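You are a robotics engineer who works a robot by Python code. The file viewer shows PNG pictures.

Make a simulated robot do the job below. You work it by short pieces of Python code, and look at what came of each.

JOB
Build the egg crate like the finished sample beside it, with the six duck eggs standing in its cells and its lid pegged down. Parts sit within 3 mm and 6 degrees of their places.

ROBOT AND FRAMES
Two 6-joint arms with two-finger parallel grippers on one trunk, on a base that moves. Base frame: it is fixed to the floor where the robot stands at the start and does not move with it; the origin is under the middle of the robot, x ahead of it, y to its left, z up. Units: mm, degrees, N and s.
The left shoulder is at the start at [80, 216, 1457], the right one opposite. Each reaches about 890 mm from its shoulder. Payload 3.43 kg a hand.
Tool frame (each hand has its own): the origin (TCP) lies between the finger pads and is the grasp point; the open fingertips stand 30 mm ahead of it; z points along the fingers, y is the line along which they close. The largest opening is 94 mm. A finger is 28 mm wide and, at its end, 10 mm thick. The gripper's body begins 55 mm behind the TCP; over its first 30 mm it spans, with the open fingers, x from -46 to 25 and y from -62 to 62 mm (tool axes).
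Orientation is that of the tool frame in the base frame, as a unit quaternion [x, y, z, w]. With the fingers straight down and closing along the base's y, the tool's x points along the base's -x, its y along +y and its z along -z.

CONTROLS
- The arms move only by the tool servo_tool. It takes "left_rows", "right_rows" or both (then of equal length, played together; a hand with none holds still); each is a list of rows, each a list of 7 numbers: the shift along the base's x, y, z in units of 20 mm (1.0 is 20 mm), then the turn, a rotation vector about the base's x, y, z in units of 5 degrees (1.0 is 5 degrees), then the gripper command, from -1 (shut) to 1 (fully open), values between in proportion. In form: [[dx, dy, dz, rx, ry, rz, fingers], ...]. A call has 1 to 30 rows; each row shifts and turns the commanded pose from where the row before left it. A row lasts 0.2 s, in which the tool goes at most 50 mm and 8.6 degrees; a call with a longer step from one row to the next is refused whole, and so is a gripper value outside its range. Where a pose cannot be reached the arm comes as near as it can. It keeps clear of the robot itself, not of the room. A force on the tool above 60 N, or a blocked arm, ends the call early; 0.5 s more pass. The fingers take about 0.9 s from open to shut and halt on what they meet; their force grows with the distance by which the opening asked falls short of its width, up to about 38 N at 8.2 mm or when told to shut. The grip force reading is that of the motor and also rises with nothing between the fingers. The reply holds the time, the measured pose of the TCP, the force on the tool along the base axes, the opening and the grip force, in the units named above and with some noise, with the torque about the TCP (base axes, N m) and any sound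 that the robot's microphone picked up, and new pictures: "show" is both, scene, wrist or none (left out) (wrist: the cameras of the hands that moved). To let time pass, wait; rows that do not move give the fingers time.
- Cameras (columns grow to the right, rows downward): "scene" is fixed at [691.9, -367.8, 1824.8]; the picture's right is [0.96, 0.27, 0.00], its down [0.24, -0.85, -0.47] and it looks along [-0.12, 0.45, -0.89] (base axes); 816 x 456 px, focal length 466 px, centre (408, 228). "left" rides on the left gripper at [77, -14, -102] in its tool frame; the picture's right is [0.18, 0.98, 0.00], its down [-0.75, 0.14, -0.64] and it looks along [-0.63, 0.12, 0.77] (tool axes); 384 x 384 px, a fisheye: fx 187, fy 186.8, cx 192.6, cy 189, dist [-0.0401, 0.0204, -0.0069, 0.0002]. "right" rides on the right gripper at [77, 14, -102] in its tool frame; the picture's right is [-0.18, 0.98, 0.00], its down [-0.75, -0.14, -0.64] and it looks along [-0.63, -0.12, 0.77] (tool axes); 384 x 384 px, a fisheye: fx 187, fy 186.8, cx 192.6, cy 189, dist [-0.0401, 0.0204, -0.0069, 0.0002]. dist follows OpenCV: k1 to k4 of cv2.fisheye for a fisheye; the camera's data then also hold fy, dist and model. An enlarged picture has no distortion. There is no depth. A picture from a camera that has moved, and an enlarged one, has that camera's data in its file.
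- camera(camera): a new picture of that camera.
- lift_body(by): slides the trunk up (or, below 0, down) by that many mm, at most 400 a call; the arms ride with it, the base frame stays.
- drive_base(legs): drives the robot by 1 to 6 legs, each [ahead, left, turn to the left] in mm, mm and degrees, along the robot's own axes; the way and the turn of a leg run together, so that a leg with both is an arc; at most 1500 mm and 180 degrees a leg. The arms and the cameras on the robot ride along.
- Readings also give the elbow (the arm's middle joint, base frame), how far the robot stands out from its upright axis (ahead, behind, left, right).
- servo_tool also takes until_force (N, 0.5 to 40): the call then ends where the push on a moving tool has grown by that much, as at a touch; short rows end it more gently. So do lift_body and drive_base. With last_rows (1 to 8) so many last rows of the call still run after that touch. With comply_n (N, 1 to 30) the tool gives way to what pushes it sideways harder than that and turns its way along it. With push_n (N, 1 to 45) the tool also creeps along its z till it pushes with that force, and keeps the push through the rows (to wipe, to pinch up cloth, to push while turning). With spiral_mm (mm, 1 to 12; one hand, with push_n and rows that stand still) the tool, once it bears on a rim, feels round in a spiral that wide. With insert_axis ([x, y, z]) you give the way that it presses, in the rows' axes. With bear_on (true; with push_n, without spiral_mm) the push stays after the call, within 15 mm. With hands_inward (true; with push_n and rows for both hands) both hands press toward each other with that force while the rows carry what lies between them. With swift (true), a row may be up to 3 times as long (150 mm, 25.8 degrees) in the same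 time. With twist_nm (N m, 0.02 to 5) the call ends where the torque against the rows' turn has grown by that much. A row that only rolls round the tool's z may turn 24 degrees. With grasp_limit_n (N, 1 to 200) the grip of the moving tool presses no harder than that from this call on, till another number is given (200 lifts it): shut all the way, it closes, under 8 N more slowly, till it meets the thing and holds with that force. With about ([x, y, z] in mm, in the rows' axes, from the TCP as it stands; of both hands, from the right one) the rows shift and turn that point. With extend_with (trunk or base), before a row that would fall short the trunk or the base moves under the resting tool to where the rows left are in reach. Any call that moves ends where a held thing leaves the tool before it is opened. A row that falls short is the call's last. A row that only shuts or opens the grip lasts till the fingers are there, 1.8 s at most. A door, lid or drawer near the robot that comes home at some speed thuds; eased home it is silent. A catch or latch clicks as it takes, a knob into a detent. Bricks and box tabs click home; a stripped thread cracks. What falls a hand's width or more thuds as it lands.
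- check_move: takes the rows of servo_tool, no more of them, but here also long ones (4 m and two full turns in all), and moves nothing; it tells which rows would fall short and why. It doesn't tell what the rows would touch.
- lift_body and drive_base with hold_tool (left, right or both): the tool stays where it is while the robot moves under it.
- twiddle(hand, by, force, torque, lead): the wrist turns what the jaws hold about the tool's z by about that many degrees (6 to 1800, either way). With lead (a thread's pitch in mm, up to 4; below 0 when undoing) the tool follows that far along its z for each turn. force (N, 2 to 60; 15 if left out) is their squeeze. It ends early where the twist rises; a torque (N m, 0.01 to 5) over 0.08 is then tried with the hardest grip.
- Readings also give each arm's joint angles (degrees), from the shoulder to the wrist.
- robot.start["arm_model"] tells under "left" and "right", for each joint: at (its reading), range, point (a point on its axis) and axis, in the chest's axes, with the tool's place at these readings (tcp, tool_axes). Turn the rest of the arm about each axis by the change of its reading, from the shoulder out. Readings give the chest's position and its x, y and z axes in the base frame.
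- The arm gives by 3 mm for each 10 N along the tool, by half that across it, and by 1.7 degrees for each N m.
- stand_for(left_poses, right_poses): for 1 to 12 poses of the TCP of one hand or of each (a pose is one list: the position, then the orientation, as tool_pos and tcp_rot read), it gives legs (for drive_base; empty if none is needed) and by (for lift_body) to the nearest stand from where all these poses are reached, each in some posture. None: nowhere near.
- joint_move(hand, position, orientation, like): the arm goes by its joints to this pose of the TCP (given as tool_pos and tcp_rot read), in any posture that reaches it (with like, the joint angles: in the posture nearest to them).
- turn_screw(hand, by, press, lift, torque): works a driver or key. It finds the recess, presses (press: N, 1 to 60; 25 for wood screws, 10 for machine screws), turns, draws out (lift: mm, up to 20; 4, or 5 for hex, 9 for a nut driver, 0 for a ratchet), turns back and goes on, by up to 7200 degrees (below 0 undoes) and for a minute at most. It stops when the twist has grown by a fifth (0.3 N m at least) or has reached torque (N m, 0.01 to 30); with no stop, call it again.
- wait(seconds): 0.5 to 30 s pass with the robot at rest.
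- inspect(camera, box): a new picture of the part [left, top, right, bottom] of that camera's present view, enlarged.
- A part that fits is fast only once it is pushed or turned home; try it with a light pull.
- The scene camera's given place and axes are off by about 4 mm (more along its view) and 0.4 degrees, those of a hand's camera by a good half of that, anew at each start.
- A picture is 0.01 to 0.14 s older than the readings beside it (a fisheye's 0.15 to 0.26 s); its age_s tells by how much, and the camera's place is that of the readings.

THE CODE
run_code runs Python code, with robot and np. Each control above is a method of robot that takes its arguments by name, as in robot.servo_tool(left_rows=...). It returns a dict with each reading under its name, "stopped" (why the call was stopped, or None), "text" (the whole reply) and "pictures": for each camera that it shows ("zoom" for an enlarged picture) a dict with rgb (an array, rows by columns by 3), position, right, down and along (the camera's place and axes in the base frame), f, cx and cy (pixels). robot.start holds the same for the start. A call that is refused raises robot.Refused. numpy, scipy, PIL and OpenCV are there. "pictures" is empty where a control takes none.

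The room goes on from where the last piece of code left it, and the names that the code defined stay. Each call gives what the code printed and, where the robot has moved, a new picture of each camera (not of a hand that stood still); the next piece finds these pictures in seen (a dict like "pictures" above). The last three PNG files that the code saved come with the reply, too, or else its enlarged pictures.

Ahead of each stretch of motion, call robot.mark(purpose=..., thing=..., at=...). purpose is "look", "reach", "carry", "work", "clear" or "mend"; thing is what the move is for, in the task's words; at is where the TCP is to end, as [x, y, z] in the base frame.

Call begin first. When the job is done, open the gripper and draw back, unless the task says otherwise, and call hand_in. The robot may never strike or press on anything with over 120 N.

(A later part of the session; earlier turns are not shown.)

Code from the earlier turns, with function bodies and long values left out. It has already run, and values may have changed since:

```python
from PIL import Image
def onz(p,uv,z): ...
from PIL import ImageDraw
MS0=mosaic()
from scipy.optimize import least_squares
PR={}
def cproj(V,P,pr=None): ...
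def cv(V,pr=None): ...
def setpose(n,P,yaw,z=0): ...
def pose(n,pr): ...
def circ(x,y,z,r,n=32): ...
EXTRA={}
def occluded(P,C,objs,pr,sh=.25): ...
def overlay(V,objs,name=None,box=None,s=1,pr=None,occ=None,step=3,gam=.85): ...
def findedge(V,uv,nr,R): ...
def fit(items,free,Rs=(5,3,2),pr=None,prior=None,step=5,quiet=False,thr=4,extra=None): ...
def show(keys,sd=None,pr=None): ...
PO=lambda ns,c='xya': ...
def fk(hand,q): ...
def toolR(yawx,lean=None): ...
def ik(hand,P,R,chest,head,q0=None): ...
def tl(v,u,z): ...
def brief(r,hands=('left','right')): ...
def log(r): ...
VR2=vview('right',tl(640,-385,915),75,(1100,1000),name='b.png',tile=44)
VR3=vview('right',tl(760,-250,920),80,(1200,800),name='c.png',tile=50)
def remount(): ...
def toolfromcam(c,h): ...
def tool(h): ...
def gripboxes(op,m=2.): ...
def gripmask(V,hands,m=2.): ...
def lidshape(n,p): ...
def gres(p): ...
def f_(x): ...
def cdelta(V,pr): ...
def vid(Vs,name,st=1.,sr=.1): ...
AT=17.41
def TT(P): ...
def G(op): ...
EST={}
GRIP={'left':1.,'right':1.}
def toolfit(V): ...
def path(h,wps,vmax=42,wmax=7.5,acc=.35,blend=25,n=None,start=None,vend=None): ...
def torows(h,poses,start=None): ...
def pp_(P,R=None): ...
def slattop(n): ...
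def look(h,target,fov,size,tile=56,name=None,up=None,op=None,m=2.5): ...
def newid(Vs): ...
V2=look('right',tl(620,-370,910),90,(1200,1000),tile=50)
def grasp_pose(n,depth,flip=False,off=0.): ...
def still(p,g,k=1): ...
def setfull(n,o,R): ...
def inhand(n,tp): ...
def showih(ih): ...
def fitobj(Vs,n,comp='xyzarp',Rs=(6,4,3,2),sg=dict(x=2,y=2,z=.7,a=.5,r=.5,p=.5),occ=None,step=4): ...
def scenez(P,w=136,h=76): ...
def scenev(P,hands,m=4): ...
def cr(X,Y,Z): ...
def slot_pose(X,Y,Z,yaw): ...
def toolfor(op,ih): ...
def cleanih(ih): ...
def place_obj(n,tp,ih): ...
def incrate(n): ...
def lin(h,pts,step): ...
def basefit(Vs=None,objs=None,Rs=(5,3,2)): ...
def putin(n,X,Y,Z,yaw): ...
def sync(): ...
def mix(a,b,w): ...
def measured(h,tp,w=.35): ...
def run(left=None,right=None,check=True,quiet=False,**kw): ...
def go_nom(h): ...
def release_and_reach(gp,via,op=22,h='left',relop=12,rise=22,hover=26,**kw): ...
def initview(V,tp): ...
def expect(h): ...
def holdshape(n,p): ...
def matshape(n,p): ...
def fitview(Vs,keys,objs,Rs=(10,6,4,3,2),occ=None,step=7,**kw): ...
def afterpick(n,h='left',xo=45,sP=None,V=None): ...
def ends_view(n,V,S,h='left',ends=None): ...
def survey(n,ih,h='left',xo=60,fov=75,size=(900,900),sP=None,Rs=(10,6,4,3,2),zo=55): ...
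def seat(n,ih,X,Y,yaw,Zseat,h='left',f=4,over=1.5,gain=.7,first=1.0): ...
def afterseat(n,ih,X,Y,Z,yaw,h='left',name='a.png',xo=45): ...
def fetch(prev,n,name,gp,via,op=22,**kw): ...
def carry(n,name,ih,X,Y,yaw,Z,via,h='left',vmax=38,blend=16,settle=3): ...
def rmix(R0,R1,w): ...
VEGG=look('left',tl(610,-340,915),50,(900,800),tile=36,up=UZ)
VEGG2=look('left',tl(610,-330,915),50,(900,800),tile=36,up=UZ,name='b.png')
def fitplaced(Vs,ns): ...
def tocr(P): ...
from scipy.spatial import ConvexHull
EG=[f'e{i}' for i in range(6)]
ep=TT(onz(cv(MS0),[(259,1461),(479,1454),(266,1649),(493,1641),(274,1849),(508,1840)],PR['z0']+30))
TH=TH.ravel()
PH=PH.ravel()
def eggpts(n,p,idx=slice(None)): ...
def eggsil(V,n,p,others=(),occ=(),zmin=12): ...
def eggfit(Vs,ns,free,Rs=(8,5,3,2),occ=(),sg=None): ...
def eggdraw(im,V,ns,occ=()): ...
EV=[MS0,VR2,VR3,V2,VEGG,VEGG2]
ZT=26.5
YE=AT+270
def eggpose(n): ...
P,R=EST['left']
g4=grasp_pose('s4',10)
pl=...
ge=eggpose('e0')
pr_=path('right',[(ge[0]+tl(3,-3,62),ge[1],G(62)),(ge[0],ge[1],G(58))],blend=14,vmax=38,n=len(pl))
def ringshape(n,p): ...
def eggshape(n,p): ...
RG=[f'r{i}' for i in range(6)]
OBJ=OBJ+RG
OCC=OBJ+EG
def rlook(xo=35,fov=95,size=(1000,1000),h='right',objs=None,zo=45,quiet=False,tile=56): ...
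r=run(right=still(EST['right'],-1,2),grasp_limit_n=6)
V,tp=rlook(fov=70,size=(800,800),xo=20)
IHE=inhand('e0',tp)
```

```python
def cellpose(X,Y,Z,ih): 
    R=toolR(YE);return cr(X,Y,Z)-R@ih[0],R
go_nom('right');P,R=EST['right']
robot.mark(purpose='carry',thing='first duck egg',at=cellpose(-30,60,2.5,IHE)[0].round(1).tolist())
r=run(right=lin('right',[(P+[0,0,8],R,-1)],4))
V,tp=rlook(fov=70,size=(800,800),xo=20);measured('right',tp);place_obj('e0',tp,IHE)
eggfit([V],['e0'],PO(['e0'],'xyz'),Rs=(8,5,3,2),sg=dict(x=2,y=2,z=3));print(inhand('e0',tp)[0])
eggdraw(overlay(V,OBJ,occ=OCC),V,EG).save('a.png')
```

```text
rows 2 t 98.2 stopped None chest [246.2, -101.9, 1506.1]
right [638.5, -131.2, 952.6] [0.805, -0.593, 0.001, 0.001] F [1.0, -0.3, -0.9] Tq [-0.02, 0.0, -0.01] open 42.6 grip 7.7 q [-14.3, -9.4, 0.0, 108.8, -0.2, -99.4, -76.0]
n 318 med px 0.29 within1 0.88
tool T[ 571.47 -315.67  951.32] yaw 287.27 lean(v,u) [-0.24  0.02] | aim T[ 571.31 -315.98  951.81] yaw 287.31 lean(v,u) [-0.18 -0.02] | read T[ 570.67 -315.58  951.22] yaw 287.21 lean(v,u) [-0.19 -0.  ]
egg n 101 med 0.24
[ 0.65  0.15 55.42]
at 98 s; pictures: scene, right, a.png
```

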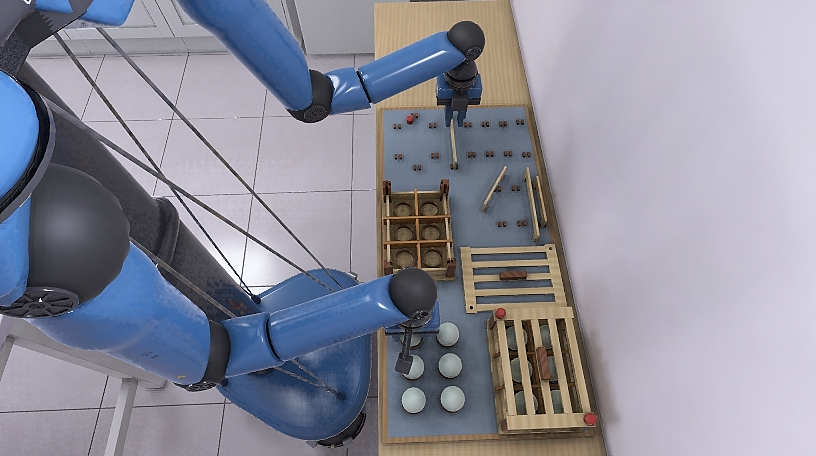

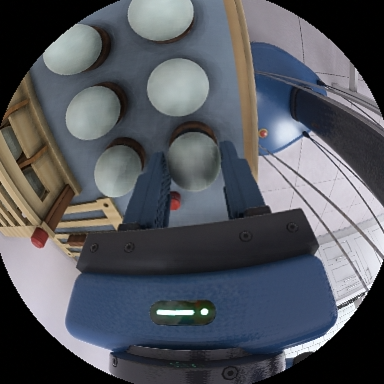

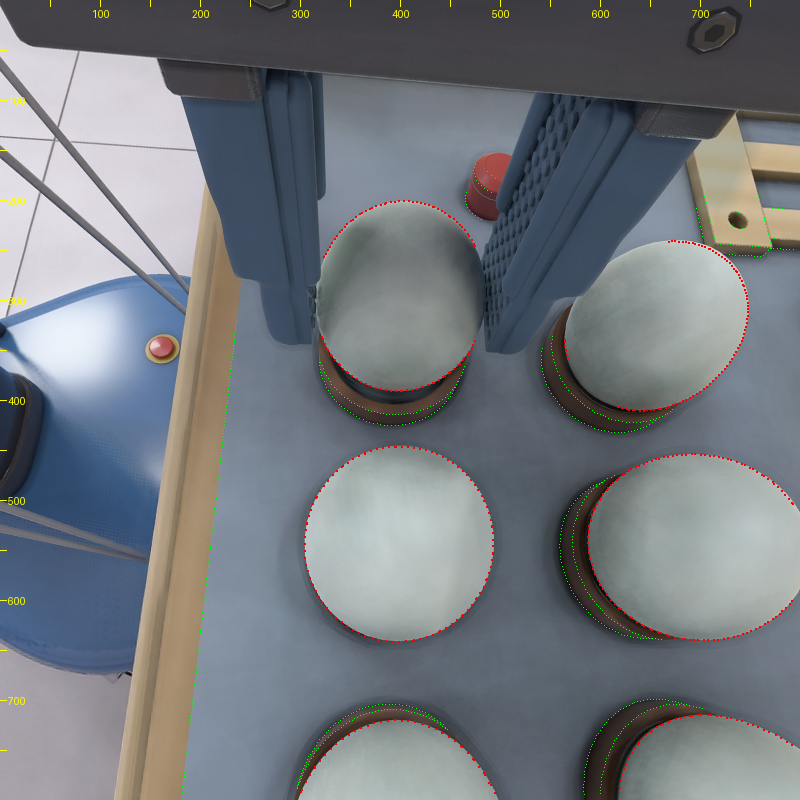

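```python
def eggcarry(n,name,X,Y,ih):
    go_nom('right');P,R=EST['right'];hp=cellpose(X,Y,13,ih);zt=1034
    d=hp[0]-P;d[2]=0;d/=np.linalg.norm(d)
    w=[(np.r_[P[:2],max(P[2]+10,1000)],R,-1),(np.r_[(P+d*45)[:2],zt],hp[1],-1),(np.r_[(hp[0]-d*12)[:2],zt],hp[1],-1),(np.r_[hp[0][:2],1008],hp[1],-1),(hp[0],hp[1],-1)]
    pl=path('right',w,blend=16,vmax=36,acc=.28);print([np.round(TT(p[0])).astype(int).tolist() for p in pl])
    robot.mark(purpose='carry',thing=name,at=cellpose(X,Y,2.5,ih)[0].round(1).tolist())
    r=run(right=pl+still(hp,-1,2));place_obj(n,EST['right'],ih)
    V,tp=rlook(fov=80,size=(900,900),xo=30);measured('right',tp);place_obj(n,tp,ih)
    eggfit([V],[n],PO([n],'xyz'),Rs=(8,5,3,2),sg=dict(x=2,y=2,z=.25));ih2=inhand(n,tp);print('in hand',ih2[0],'in crate',tocr(pose(n,PR)[0]))
    eggdraw(overlay(V,OBJ,occ=OCC),V,EG).save('a.png');return ih2
IHE2=eggcarry('e0','first duck egg',-30,60,IHE)
```

```text
[[571, -316, 959], [571, -316, 977], [571, -312, 1002], [571, -284, 1024], [570, -253, 1034], [569, -218, 1034], [568, -183, 1034], [567, -148, 1034], [566, -113, 1034], [565, -78, 1034], [565, -44, 1033], [564, -31, 1009], [564, -29, 988], [564, -29, 975], [564, -29, 969]]
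rows 17 t 101.6 stopped None chest [246.2, -101.7, 1506.1]
right [545.9, 140.0, 968.7] [0.805, -0.593, -0.003, 0.0] F [0.1, 0.1, -1.0] Tq [-0.03, -0.04, 0.02] open 42.6 grip 7.7 q [-52.1, 15.9, 0.0, 81.9, 0.3, -97.8, -38.1]
n 1784 med px 0.49 within1 0.76
tool T[564.13 -29.55 969.12] yaw 287.32 lean(v,u) [0.18 0.33] | aim T[564.18 -29.22 968.65] yaw 287.41 lean(v,u) [0. 0.] | read T[564.72 -28.86 969.27] yaw 287.30 lean(v,u) [0.19 0.21]
egg n 96 med 0.15
in hand [ 0.5  -0.1  56.55] in crate [[-30.12  59.65  12.98]]
at 102 s; pictures: scene, right, a.png
```

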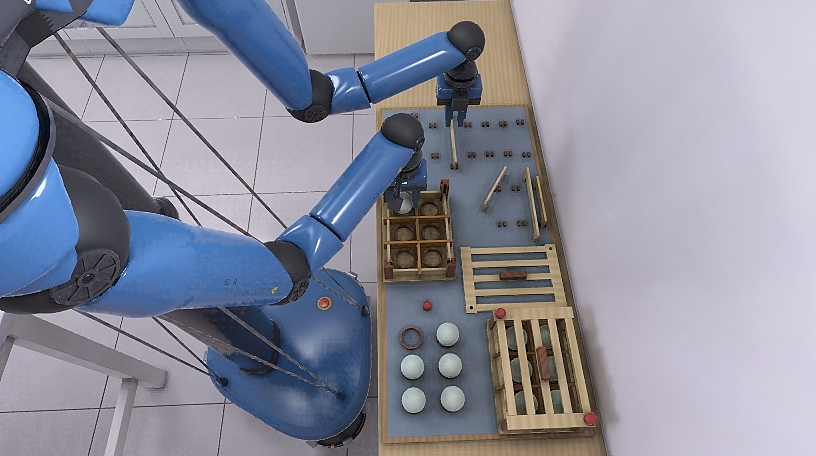

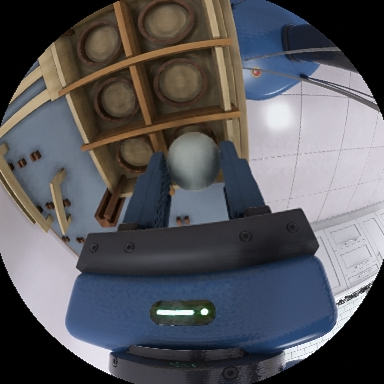

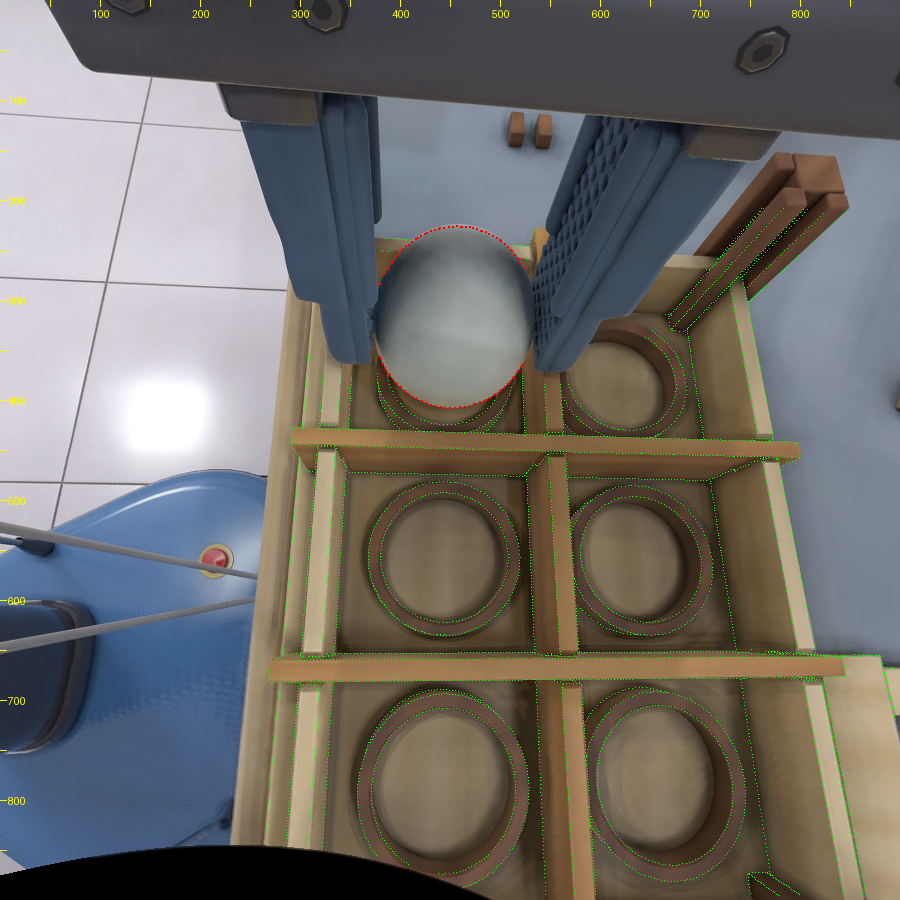

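```python
def eggset(n,name,X,Y,ih):
    P,R=EST['right'];Zr=max(28.2-(ih[0][2]-30),0.)
    tgt=cr(X,Y,Zr)-R@ih[0];a=np.r_[tgt[:2],P[2]-3]
    r=run(right=lin('right',[(a,R,-1),(tgt,R,-1)],3),until_force=2.5)
    robot.mark(purpose='clear',thing=name,at=(tgt+[0,0,45]).round(1).tolist())
    r=run(right=still(EST['right'],G(50),1),quiet=True);print('open',r['right_opening'],r['right_contact_force'],[l for l in r['text'].split('\n') if 'sound' in l or 'hear' in l])
    setpose(n,cr(X,Y,0),0,12)
    V,tp=rlook(fov=80,size=(900,900),xo=30);measured('right',tp)
    eggfit([V],[n],PO([n],'xy'),Rs=(8,5,3,2),sg=dict(x=2,y=2));print('egg in crate',tocr(pose(n,PR)[0]))
    eggdraw(overlay(V,OBJ,occ=OCC),V,EG).save('a.png')
eggset('e0','first duck egg',-30,60,IHE2)
```

```text
rows 5 t 103.0 stopped None chest [246.1, -101.8, 1506.1]
right [546.9, 141.1, 957.6] [0.805, -0.593, -0.002, 0.001] F [-0.6, -0.9, 0.5] Tq [0.0, -0.02, 0.01] open 42.6 grip 7.5 q [-52.1, 16.1, 0.0, 79.6, 0.3, -95.8, -38.1]
open 49.6 [0.1, 0.0, 0.6] []
n 1739 med px 0.47 within1 0.74
tool T[564.39 -28.81 957.5 ] yaw 287.24 lean(v,u) [0.02 0.06] | aim T[564.24 -29.22 957.79] yaw 287.32 lean(v,u) [0.18 0.33] | read T[565.26 -28.31 958.26] yaw 287.17 lean(v,u) [0.09 0.14]
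egg n 141 med 0.34
egg in crate [[-29.66  60.27   0.  ]]
at 104 s; pictures: scene, right, a.png
```

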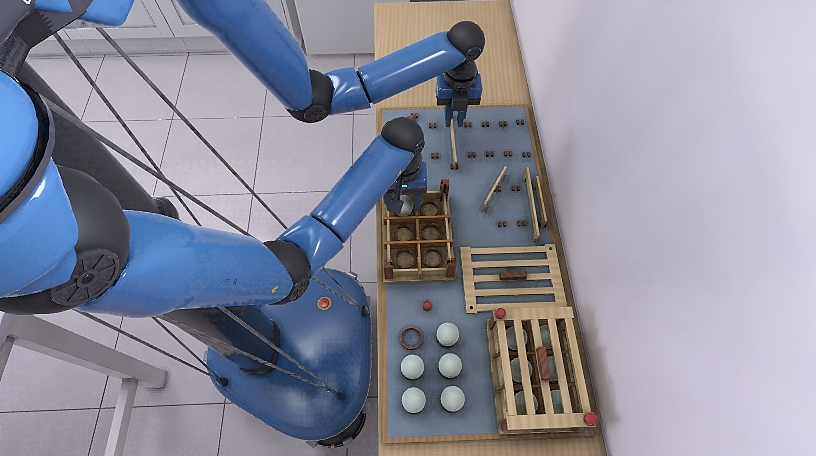

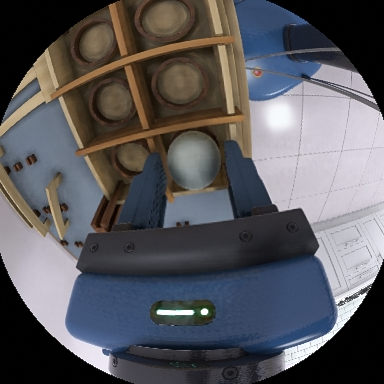

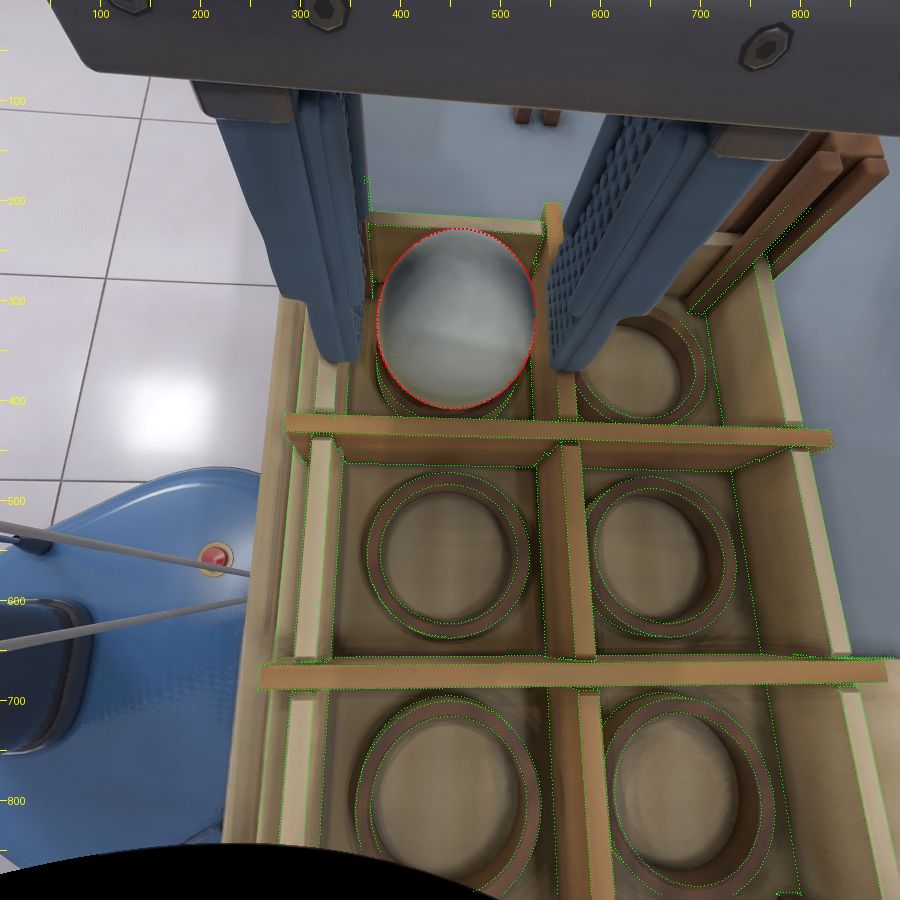

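```python
def eggfetch(n,name):
    go_nom('right');P,R=EST['right'];ge=eggpose(n);zt=1020
    d=ge[0]-P;d[2]=0;d/=np.linalg.norm(d)
    w=[(np.r_[P[:2],995],R,G(50)),(np.r_[(P+d*25)[:2],zt],ge[1],G(54)),(np.r_[(ge[0]-d*22)[:2],zt],ge[1],G(58)),(np.r_[ge[0][:2],990],ge[1],G(58)),(ge[0],ge[1],G(56))]
    pl=path('right',w,blend=16,vmax=44);print([np.round(TT(p[0])).astype(int).tolist() for p in pl])
    robot.mark(purpose='reach',thing=name,at=ge[0].round(1).tolist())
    r=run(right=pl+still(ge,G(56),1),quiet=True)
    if r['stopped']: print(r['text']);raise RuntimeError('stopped')
    V,tp=rlook(fov=80,size=(800,800),xo=30,quiet=True);e=(pose(n,PR)[0]-tp[0])@tp[1];print('egg in tool',e)
    eggdraw(overlay(V,OBJ,occ=OCC),V,EG).save('b.png')
    if abs(e[0])>3 or abs(e[1])>1.5 or not 54.5<e[2]<57.8: measured('right',tp,.5);raise RuntimeError('off')
    measured('right',tp)
    r=run(right=still(EST['right'],-1,1),grasp_limit_n=6)
    if not(41.5<r['right_opening']<44.5): raise RuntimeError('grip')
    return np.array([e[0],0.1,e[2]]),np.eye(3)
IHE=eggfetch('e1','second duck egg')
IHE2=eggcarry('e1','second duck egg',30,60,IHE)
```

```text
[[564, -29, 970], [565, -31, 996], [573, -62, 1020], [585, -104, 1020], [596, -146, 1020], [608, -188, 1020], [620, -230, 1020], [631, -272, 1020], [641, -306, 1005], [644, -317, 975], [644, -317, 953], [644, -317, 944]]
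tool T[ 643.35 -315.67  944.77] yaw 287.51 lean(v,u) [-0.03 -0.15] | aim T[ 643.53 -316.59  944.09] yaw 287.41 lean(v,u) [0. 0.] | read T[ 642.56 -316.22  945.85] yaw 287.48 lean(v,u) [ 0.03 -0.16]
egg in tool [ 0.89 -0.03 57.18]
rows 1 t 109.3 stopped None chest [246.3, -101.9, 1506.1]
right [707.4, -110.0, 944.6] [0.806, -0.592, 0.0, 0.0] F [-0.2, -0.1, -0.6] Tq [-0.01, 0.01, 0.01] open 42.7 grip 7.8 q [-11.5, 1.6, 0.0, 96.1, 0.0, -97.6, -79.0]
[[643, -316, 952], [643, -316, 970], [643, -315, 997], [642, -290, 1020], [640, -259, 1034], [637, -223, 1034], [635, -187, 1034], [632, -152, 1034], [630, -116, 1034], [628, -81, 1034], [625, -46, 1033], [624, -31, 1011], [624, -29, 990], [624, -29, 976], [624, -29, 970]]
rows 17 t 113.0 stopped None chest [246.2, -102.0, 1506.1]
right [603.4, 158.7, 969.9] [0.806, -0.591, -0.001, -0.001] F [0.2, 0.4, -1.4] Tq [-0.02, -0.04, -0.02] open 43.3 grip 7.8 q [-46.7, 22.7, 0.0, 71.9, 0.1, -94.5, -43.7]
n 2180 med px 0.57 within1 0.78
tool T[623.49 -29.76 970.39] yaw 287.52 lean(v,u) [ 0.18 -0.12] | aim T[624.11 -28.67 969.78] yaw 287.41 lean(v,u) [0. 0.] | read T[625.06 -29.26 969.56] yaw 287.43 lean(v,u) [ 0.28 -0.05]
egg n 79 med 0.49
in hand [ 1.28  0.18 52.97] in crate [[29.41 58.67 17.83]]
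at 113 s; pictures: scene, right, b.png, a.png
```

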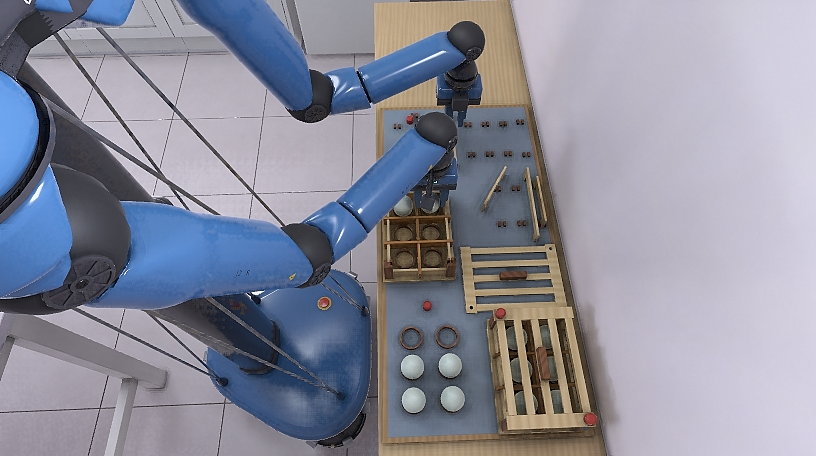

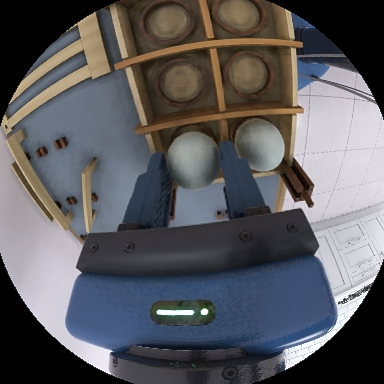

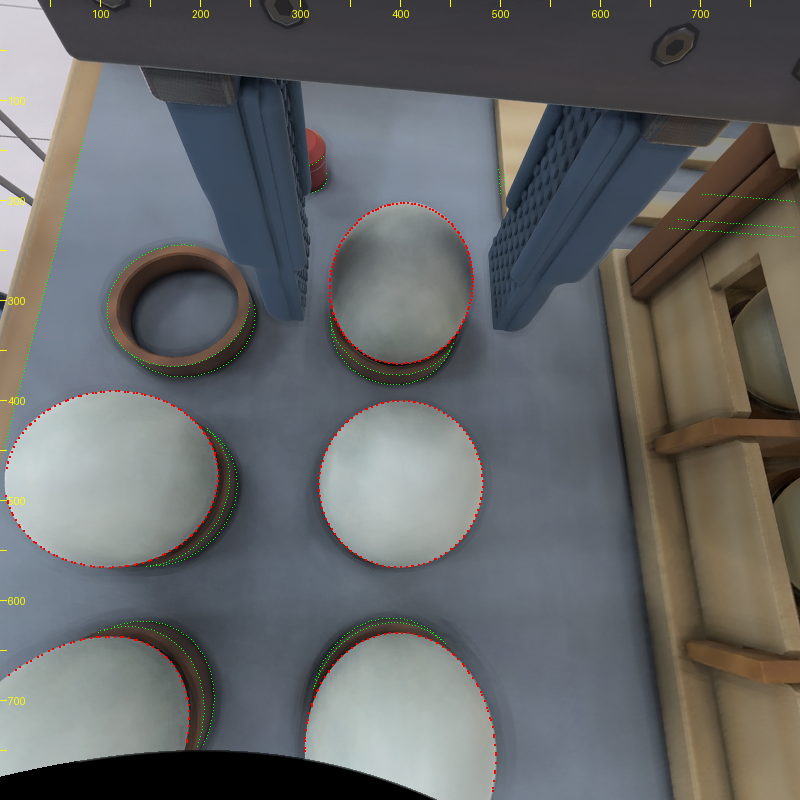

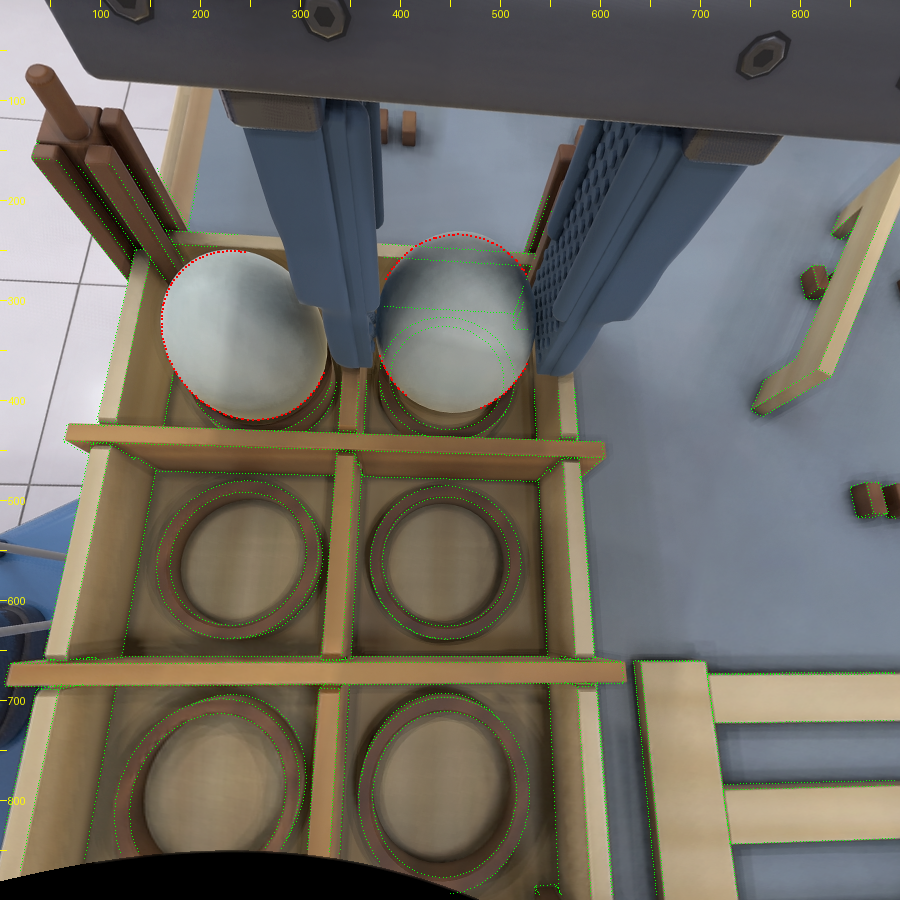

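```python
FL=np.diag([1,-1,-1.]);IHE=(IHE[0],FL);place_obj('e1',EST['right'],IHE)
V,tp=rlook(fov=80,size=(900,900),xo=30);EST['right']=tp;place_obj('e1',tp,IHE)
eggfit([V],['e1'],PO(['e1'],'xyz'),Rs=(8,5,3,2),sg=dict(x=2,y=2,z=.25));IHE2=inhand('e1',tp);print('in hand',IHE2[0],'in crate',tocr(pose('e1',PR)[0]))
eggdraw(overlay(V,OBJ,occ=OCC),V,EG).save('b.png')
assert abs(IHE2[0][2]-57.2)<1.2 and abs(IHE2[0][0]-.9)<1.5
eggset('e1','second duck egg',30,60,IHE2)
```

```text
n 2162 med px 0.56 within1 0.79
tool T[623.5  -29.75 970.39] yaw 287.52 lean(v,u) [ 0.16 -0.11] | aim T[623.49 -29.76 970.39] yaw 287.52 lean(v,u) [ 0.18 -0.12] | read T[625.06 -29.26 969.56] yaw 287.43 lean(v,u) [ 0.28 -0.05]
egg n 103 med 0.24
in hand [ 0.69  0.22 56.55] in crate [[29.37 59.26 14.24]]
rows 6 t 114.7 stopped None chest [245.9, -101.8, 1506.1]
right [604.3, 160.7, 957.5] [0.806, -0.591, -0.001, -0.001] F [0.0, -0.5, 1.4] Tq [-0.03, 0.08, 0.0] open 43.3 grip 7.9 q [-46.7, 23.0, 0.0, 69.3, 0.1, -92.2, -43.7]
open 49.7 [0.2, -0.8, 1.5] []
n 2057 med px 0.57 within1 0.73
tool T[624.13 -28.48 957.67] yaw 287.52 lean(v,u) [ 0.09 -0.03] | aim T[624.12 -29.03 957.79] yaw 287.52 lean(v,u) [ 0.16 -0.11] | read T[625.31 -28.37 957.47] yaw 287.40 lean(v,u) [ 0.07 -0.  ]
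egg n 144 med 0.43
egg in crate [[29.94 60.65  0.  ]]
at 116 s; pictures: scene, right, b.png, a.png
```

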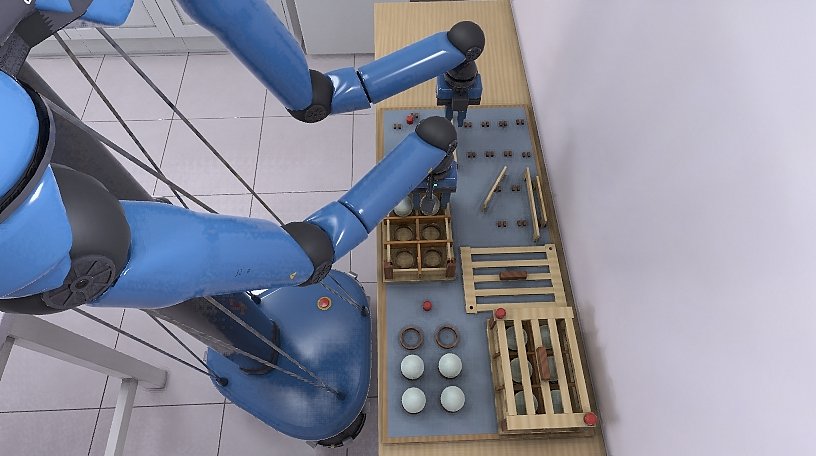

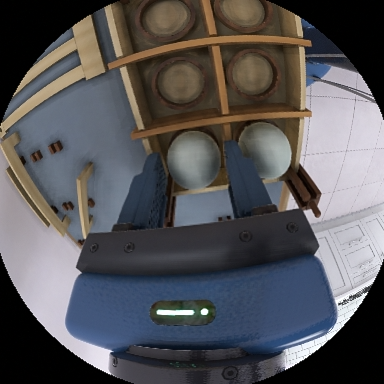

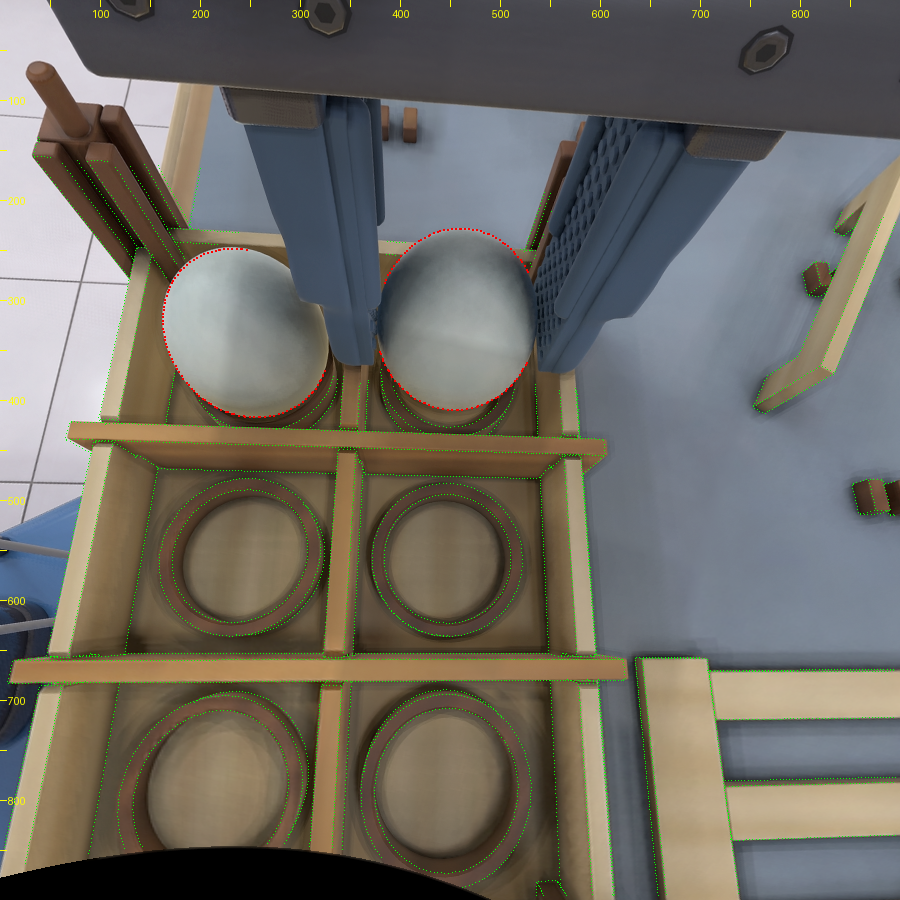

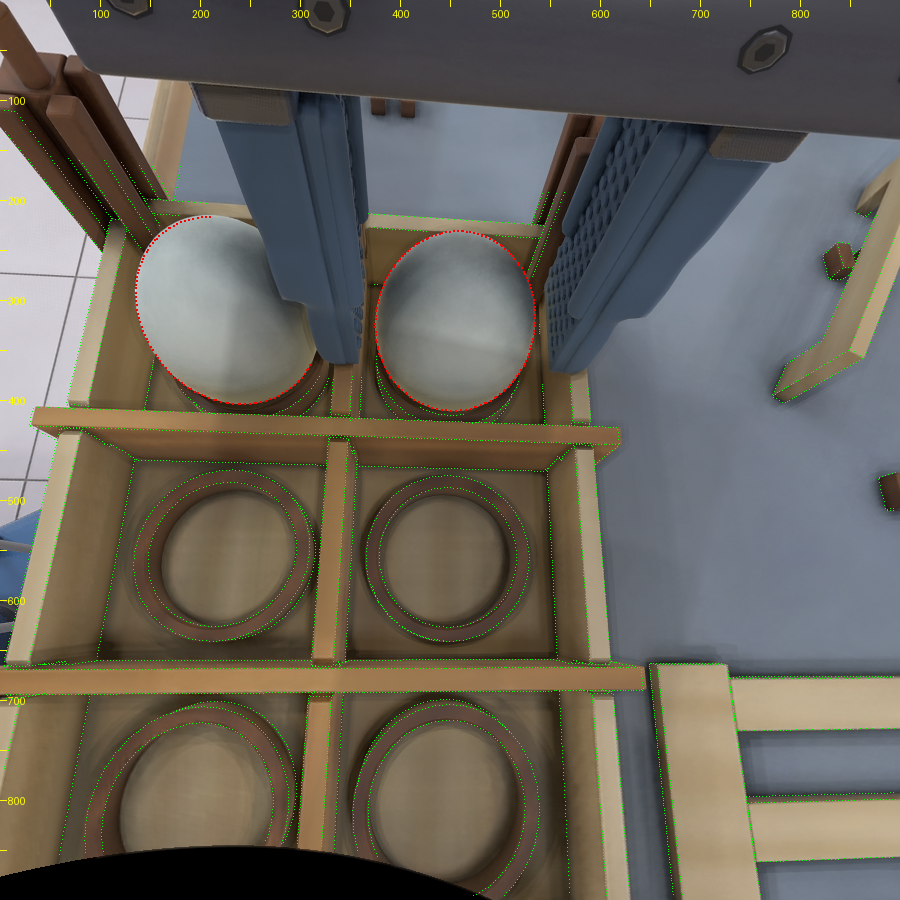

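```python
def eggjob(n,name,X,Y):
    ih=(eggfetch(n,name)[0],FL);ih2=eggcarry(n,name,X,Y,ih)
    assert abs(ih2[0][2]-ih[0][2])<1.3 and abs(ih2[0][0]-ih[0][0])<1.5,'egg moved in hand'
    eggset(n,name,X,Y,ih2)
eggjob('e2','third duck egg',-30,0)
```

```text
[[624, -28, 969], [624, -30, 993], [620, -57, 1019], [614, -97, 1020], [608, -137, 1020], [602, -177, 1020], [596, -217, 1020], [590, -258, 1020], [584, -298, 1020], [578, -338, 1020], [573, -368, 1001], [572, -376, 973], [572, -376, 953], [572, -376, 944]]
tool T[ 572.33 -376.26  945.81] yaw 287.48 lean(v,u) [ 0.34 -0.03] | aim T[ 571.67 -376.5   944.09] yaw 287.41 lean(v,u) [0. 0.] | read T[ 571.83 -376.76  944.96] yaw 287.45 lean(v,u) [0.37 0.04]
egg in tool [ 0.58  0.69 58.21]
Traceback (most recent call last):
  File "code72", line 6, in <module>
    eggjob('e2','third duck egg',-30,0)
    ~~~~~~^^^^^^^^^^^^^^^^^^^^^^^^^^^^^
  File "code72", line 3, in eggjob
    ih=(eggfetch(n,name)[0],FL);ih2=eggcarry(n,name,X,Y,ih)
        ~~~~~~~~^^^^^^^^
  File "code70", line 12, in eggfetch
    if abs(e[0])>3 or abs(e[1])>1.5 or not 54.5<e[2]<57.8: measured('right',tp,.5);raise RuntimeError('off')
                                                                                   ^^^^^^^^^^^^^^^^^^^^^^^^^
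RuntimeError: off
at 119 s; pictures: scene, right, b.png
```

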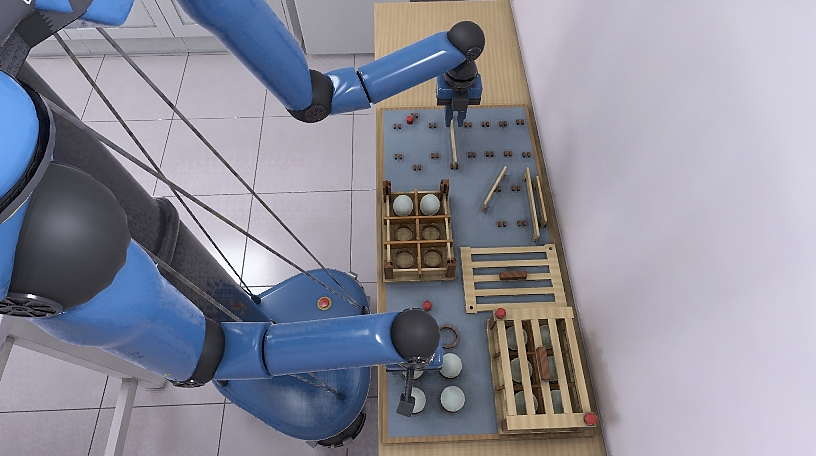

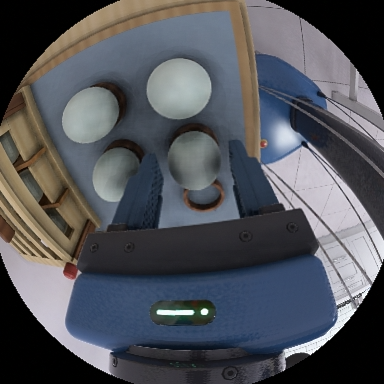

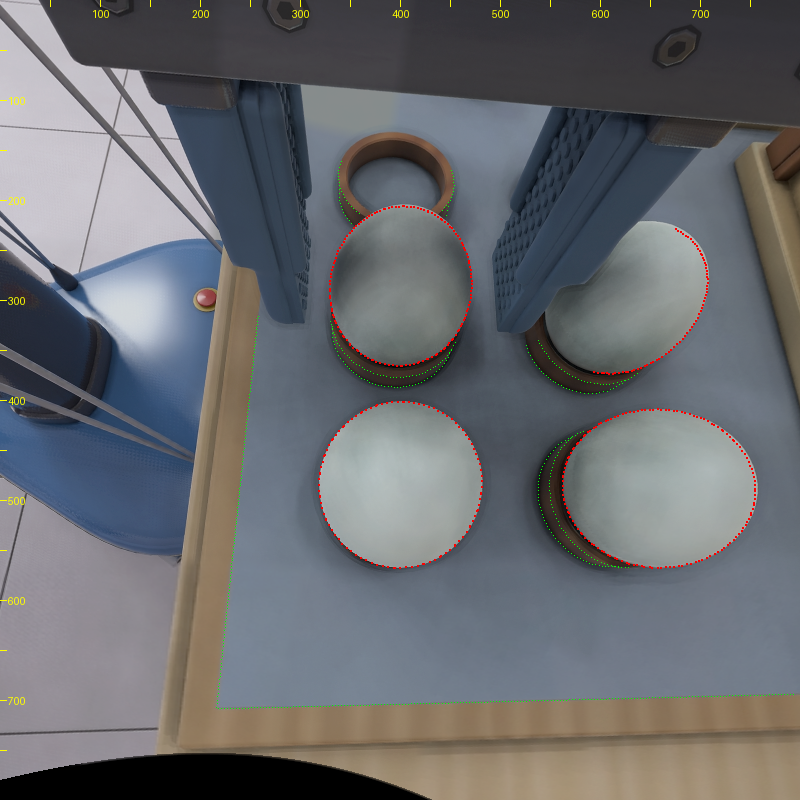

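```python
def eggclose(n):
    P,R=EST['right'];want=eggpose(n)[0];d=(want-P)*.7
    r=run(right=[(P+d,R,GRIP['right']),(P+d,R,-1)] if np.linalg.norm(d)>.7 else [(P,R,-1)],grasp_limit_n=6)
    if not(41.5<r['right_opening']<44.5): raise RuntimeError('grip')
    V,tp=rlook(fov=80,size=(800,800),xo=30,quiet=True);measured('right',tp)
    eggfit([V],[n],PO([n],'xy'),Rs=(5,3,2),sg=dict(x=2,y=2));e=inhand(n,tp)[0];print('egg in tool',e);return e,FL
def eggfetch(n,name):
    go_nom('right');P,R=EST['right'];ge=eggpose(n);zt=1020
    d=ge[0]-P;d[2]=0;d/=np.linalg.norm(d)
    w=[(np.r_[P[:2],997],R,G(50)),(np.r_[(P+d*25)[:2],zt],ge[1],G(54)),(np.r_[(ge[0]-d*22)[:2],zt],ge[1],G(58)),(np.r_[ge[0][:2],992],ge[1],G(58)),(ge[0],ge[1],G(56))]
    pl=path('right',w,blend=16,vmax=44)
    robot.mark(purpose='reach',thing=name,at=ge[0].round(1).tolist())
    r=run(right=pl+still(ge,G(56),2),quiet=True)
    if r['stopped']: print(r['text']);raise RuntimeError('stopped')
    V,tp=rlook(fov=80,size=(800,800),xo=30,quiet=True);e=(pose(n,PR)[0]-tp[0])@tp[1];print('egg in tool',e)
    eggdraw(overlay(V,OBJ,occ=OCC),V,EG).save('b.png');measured('right',tp)
    if abs(e[0])>3 or abs(e[1])>2.5 or not 54<e[2]<59: raise RuntimeError('off')
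    return eggclose(n)
def eggrest(n,name,X,Y,ih):
    ih2=eggcarry(n,name,X,Y,ih)
    assert abs(ih2[0][2]-ih[0][2])<1.6 and abs(ih2[0][0]-ih[0][0])<1.5,'egg moved in hand'
    eggset(n,name,X,Y,ih2)
def eggjob(n,name,X,Y): eggrest(n,name,X,Y,eggfetch(n,name))
ih=eggclose('e2');eggrest('e2','third duck egg',-30,0,ih)
```

```text
rows 2 t 120.3 stopped None chest [246.1, -101.9, 1506.1]
right [657.8, -189.5, 942.7] [0.807, -0.591, -0.002, -0.001] F [-0.1, -1.5, 0.5] Tq [0.01, -0.01, 0.03] open 42.9 grip 5.3 q [-2.2, -10.8, 0.0, 108.3, 0.3, -97.5, -88.2]
tool T[ 571.92 -376.11  942.88] yaw 287.48 lean(v,u) [ 0.27 -0.09] | aim T[ 571.87 -376.43  944.61] yaw 287.48 lean(v,u) [ 0.34 -0.03] | read T[ 570.21 -375.97  942.21] yaw 287.43 lean(v,u) [ 0.31 -0.05]
egg n 103 med 0.52
egg in tool [ 0.32  0.23 55.29]
[[572, -376, 951], [572, -376, 969], [572, -375, 997], [571, -350, 1020], [570, -319, 1034], [569, -283, 1034], [568, -247, 1034], [567, -211, 1034], [566, -176, 1034], [566, -140, 1034], [565, -105, 1033], [564, -91, 1009], [564, -89, 988], [564, -89, 974], [564, -89, 968]]
rows 17 t 123.8 stopped None chest [246.2, -101.7, 1506.1]
right [563.4, 81.8, 967.9] [0.806, -0.591, 0.001, 0.0] F [0.4, 0.6, -0.5] Tq [0.03, -0.02, 0.0] open 42.9 grip 5.0 q [-47.2, 8.3, 0.0, 91.8, -0.1, -100.1, -43.3]
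n 1654 med px 0.41 within1 0.81
tool T[562.61 -89.46 966.32] yaw 287.52 lean(v,u) [-0.13 -0.16] | aim T[564.23 -89.23 967.88] yaw 287.41 lean(v,u) [0. 0.] | read T[562.05 -88.67 967.37] yaw 287.40 lean(v,u) [-0.07  0.06]
egg n 103 med 0.17
in hand [ 0.66  0.22 54.29] in crate [[-31.47  -0.72  12.44]]
rows 4 t 124.9 stopped None chest [246.1, -101.8, 1506.1]
right [566.4, 84.5, 959.8] [0.806, -0.591, 0.001, 0.0] F [0.2, 0.1, -1.4] Tq [0.0, -0.01, -0.01] open 42.9 grip 5.1 q [-47.0, 8.6, 0.0, 90.0, -0.1, -98.6, -43.4]
open 50.2 [-0.9, 0.2, 0.2] []
n 1647 med px 0.42 within1 0.81
tool T[563.96 -88.56 958.39] yaw 287.53 lean(v,u) [-0.12 -0.17] | aim T[564.07 -88.76 957.79] yaw 287.52 lean(v,u) [-0.13 -0.16] | read T[563.61 -87.97 958.29] yaw 287.43 lean(v,u) [-0.07 -0.02]
egg n 142 med 0.16
egg in crate [[-30.03   0.28   0.  ]]
at 126 s; pictures: scene, right, a.png
```

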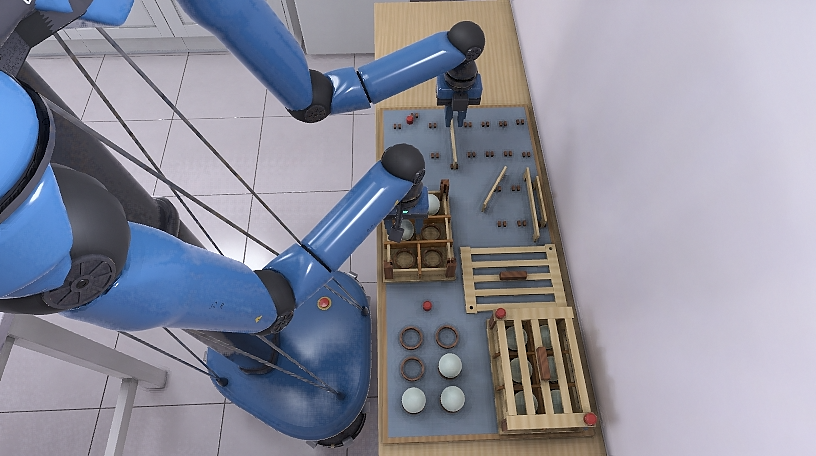

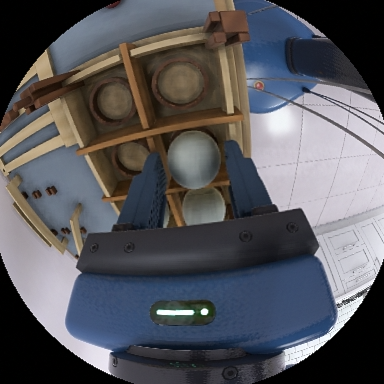

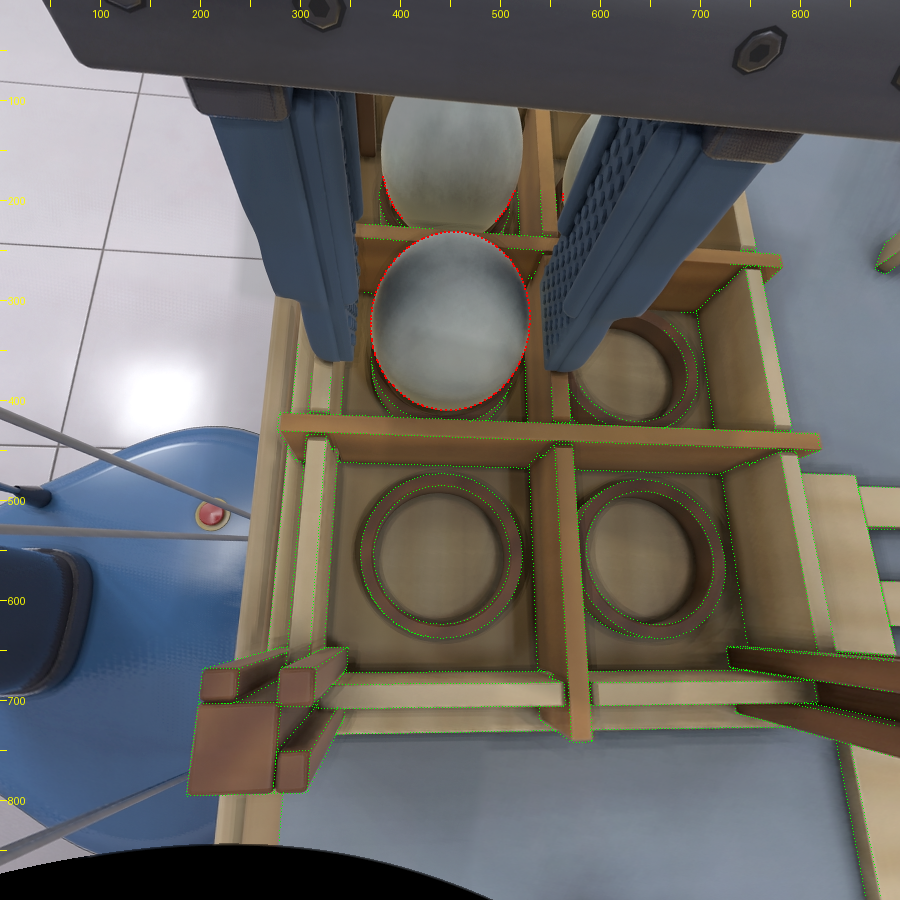

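```python
eggjob('e3','fourth duck egg',30,0)
```

```text
tool T[ 643.71 -376.77  944.62] yaw 287.56 lean(v,u) [ 0.2  -0.07] | aim T[ 643.55 -376.46  944.09] yaw 287.41 lean(v,u) [0. 0.] | read T[ 643.24 -376.76  944.37] yaw 287.52 lean(v,u) [ 0.21 -0.05]
egg in tool [-0.12  0.23 57.03]
rows 1 t 130.6 stopped None chest [246.2, -101.9, 1506.0]
right [726.0, -167.4, 944.4] [0.807, -0.591, -0.001, 0.0] F [-0.1, -0.2, -0.3] Tq [0.03, 0.01, 0.01] open 43.2 grip 4.7 q [-1.8, 0.7, 0.0, 97.0, 0.2, -97.7, -88.6]
tool T[ 644.34 -376.71  944.13] yaw 287.56 lean(v,u) [0.18 0.02] | aim T[ 643.71 -376.77  944.62] yaw 287.56 lean(v,u) [ 0.2  -0.07] | read T[ 643.46 -376.93  943.9 ] yaw 287.51 lean(v,u) [0.18 0.05]
egg n 105 med 0.39
egg in tool [-0.26  0.07 56.54]
[[644, -377, 952], [644, -377, 970], [644, -375, 997], [642, -350, 1020], [640, -319, 1034], [637, -283, 1034], [635, -248, 1034], [633, -212, 1034], [630, -177, 1034], [628, -141, 1034], [625, -106, 1033], [624, -92, 1010], [624, -90, 989], [624, -90, 975], [624, -90, 969]]
rows 17 t 134.2 stopped None chest [246.2, -101.9, 1506.1]
right [621.8, 99.6, 968.8] [0.807, -0.591, 0.0, 0.001] F [0.2, -0.2, -0.7] Tq [-0.01, 0.04, 0.04] open 43.2 grip 4.7 q [-41.5, 15.4, 0.0, 82.6, -0.1, -98.1, -49.0]
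n 2066 med px 0.48 within1 0.8
tool T[622.97 -90.6  968.31] yaw 287.53 lean(v,u) [-0.22 -0.03] | aim T[624.07 -89.82 969.13] yaw 287.41 lean(v,u) [0. 0.] | read T[623.92 -90.32 968.45] yaw 287.46 lean(v,u) [-0.15  0.08]
egg n 103 med 0.22
in hand [ 0.03  0.16 55.77] in crate [[28.84 -1.31 12.95]]
rows 5 t 135.5 stopped None chest [246.2, -101.8, 1506.1]
right [622.6, 102.0, 960.2] [0.807, -0.591, 0.0, 0.0] F [0.6, 0.3, -1.1] Tq [0.0, -0.03, 0.02] open 43.2 grip 4.3 q [-41.5, 15.8, 0.0, 80.3, -0.1, -96.2, -48.9]
open 50.3 [-0.2, 0.5, -0.3] []
n 2098 med px 0.55 within1 0.78
tool T[624.72 -89.69 958.76] yaw 287.53 lean(v,u) [-0.2  -0.02] | aim T[624.13 -89.31 957.79] yaw 287.53 lean(v,u) [-0.22 -0.03] | read T[625.78 -90.16 957.57] yaw 287.37 lean(v,u) [-0.21  0.1 ]
egg n 144 med 0.37
egg in crate [[30.58 -0.05  0.  ]]
at 136 s; pictures: scene, right, b.png, a.png
```

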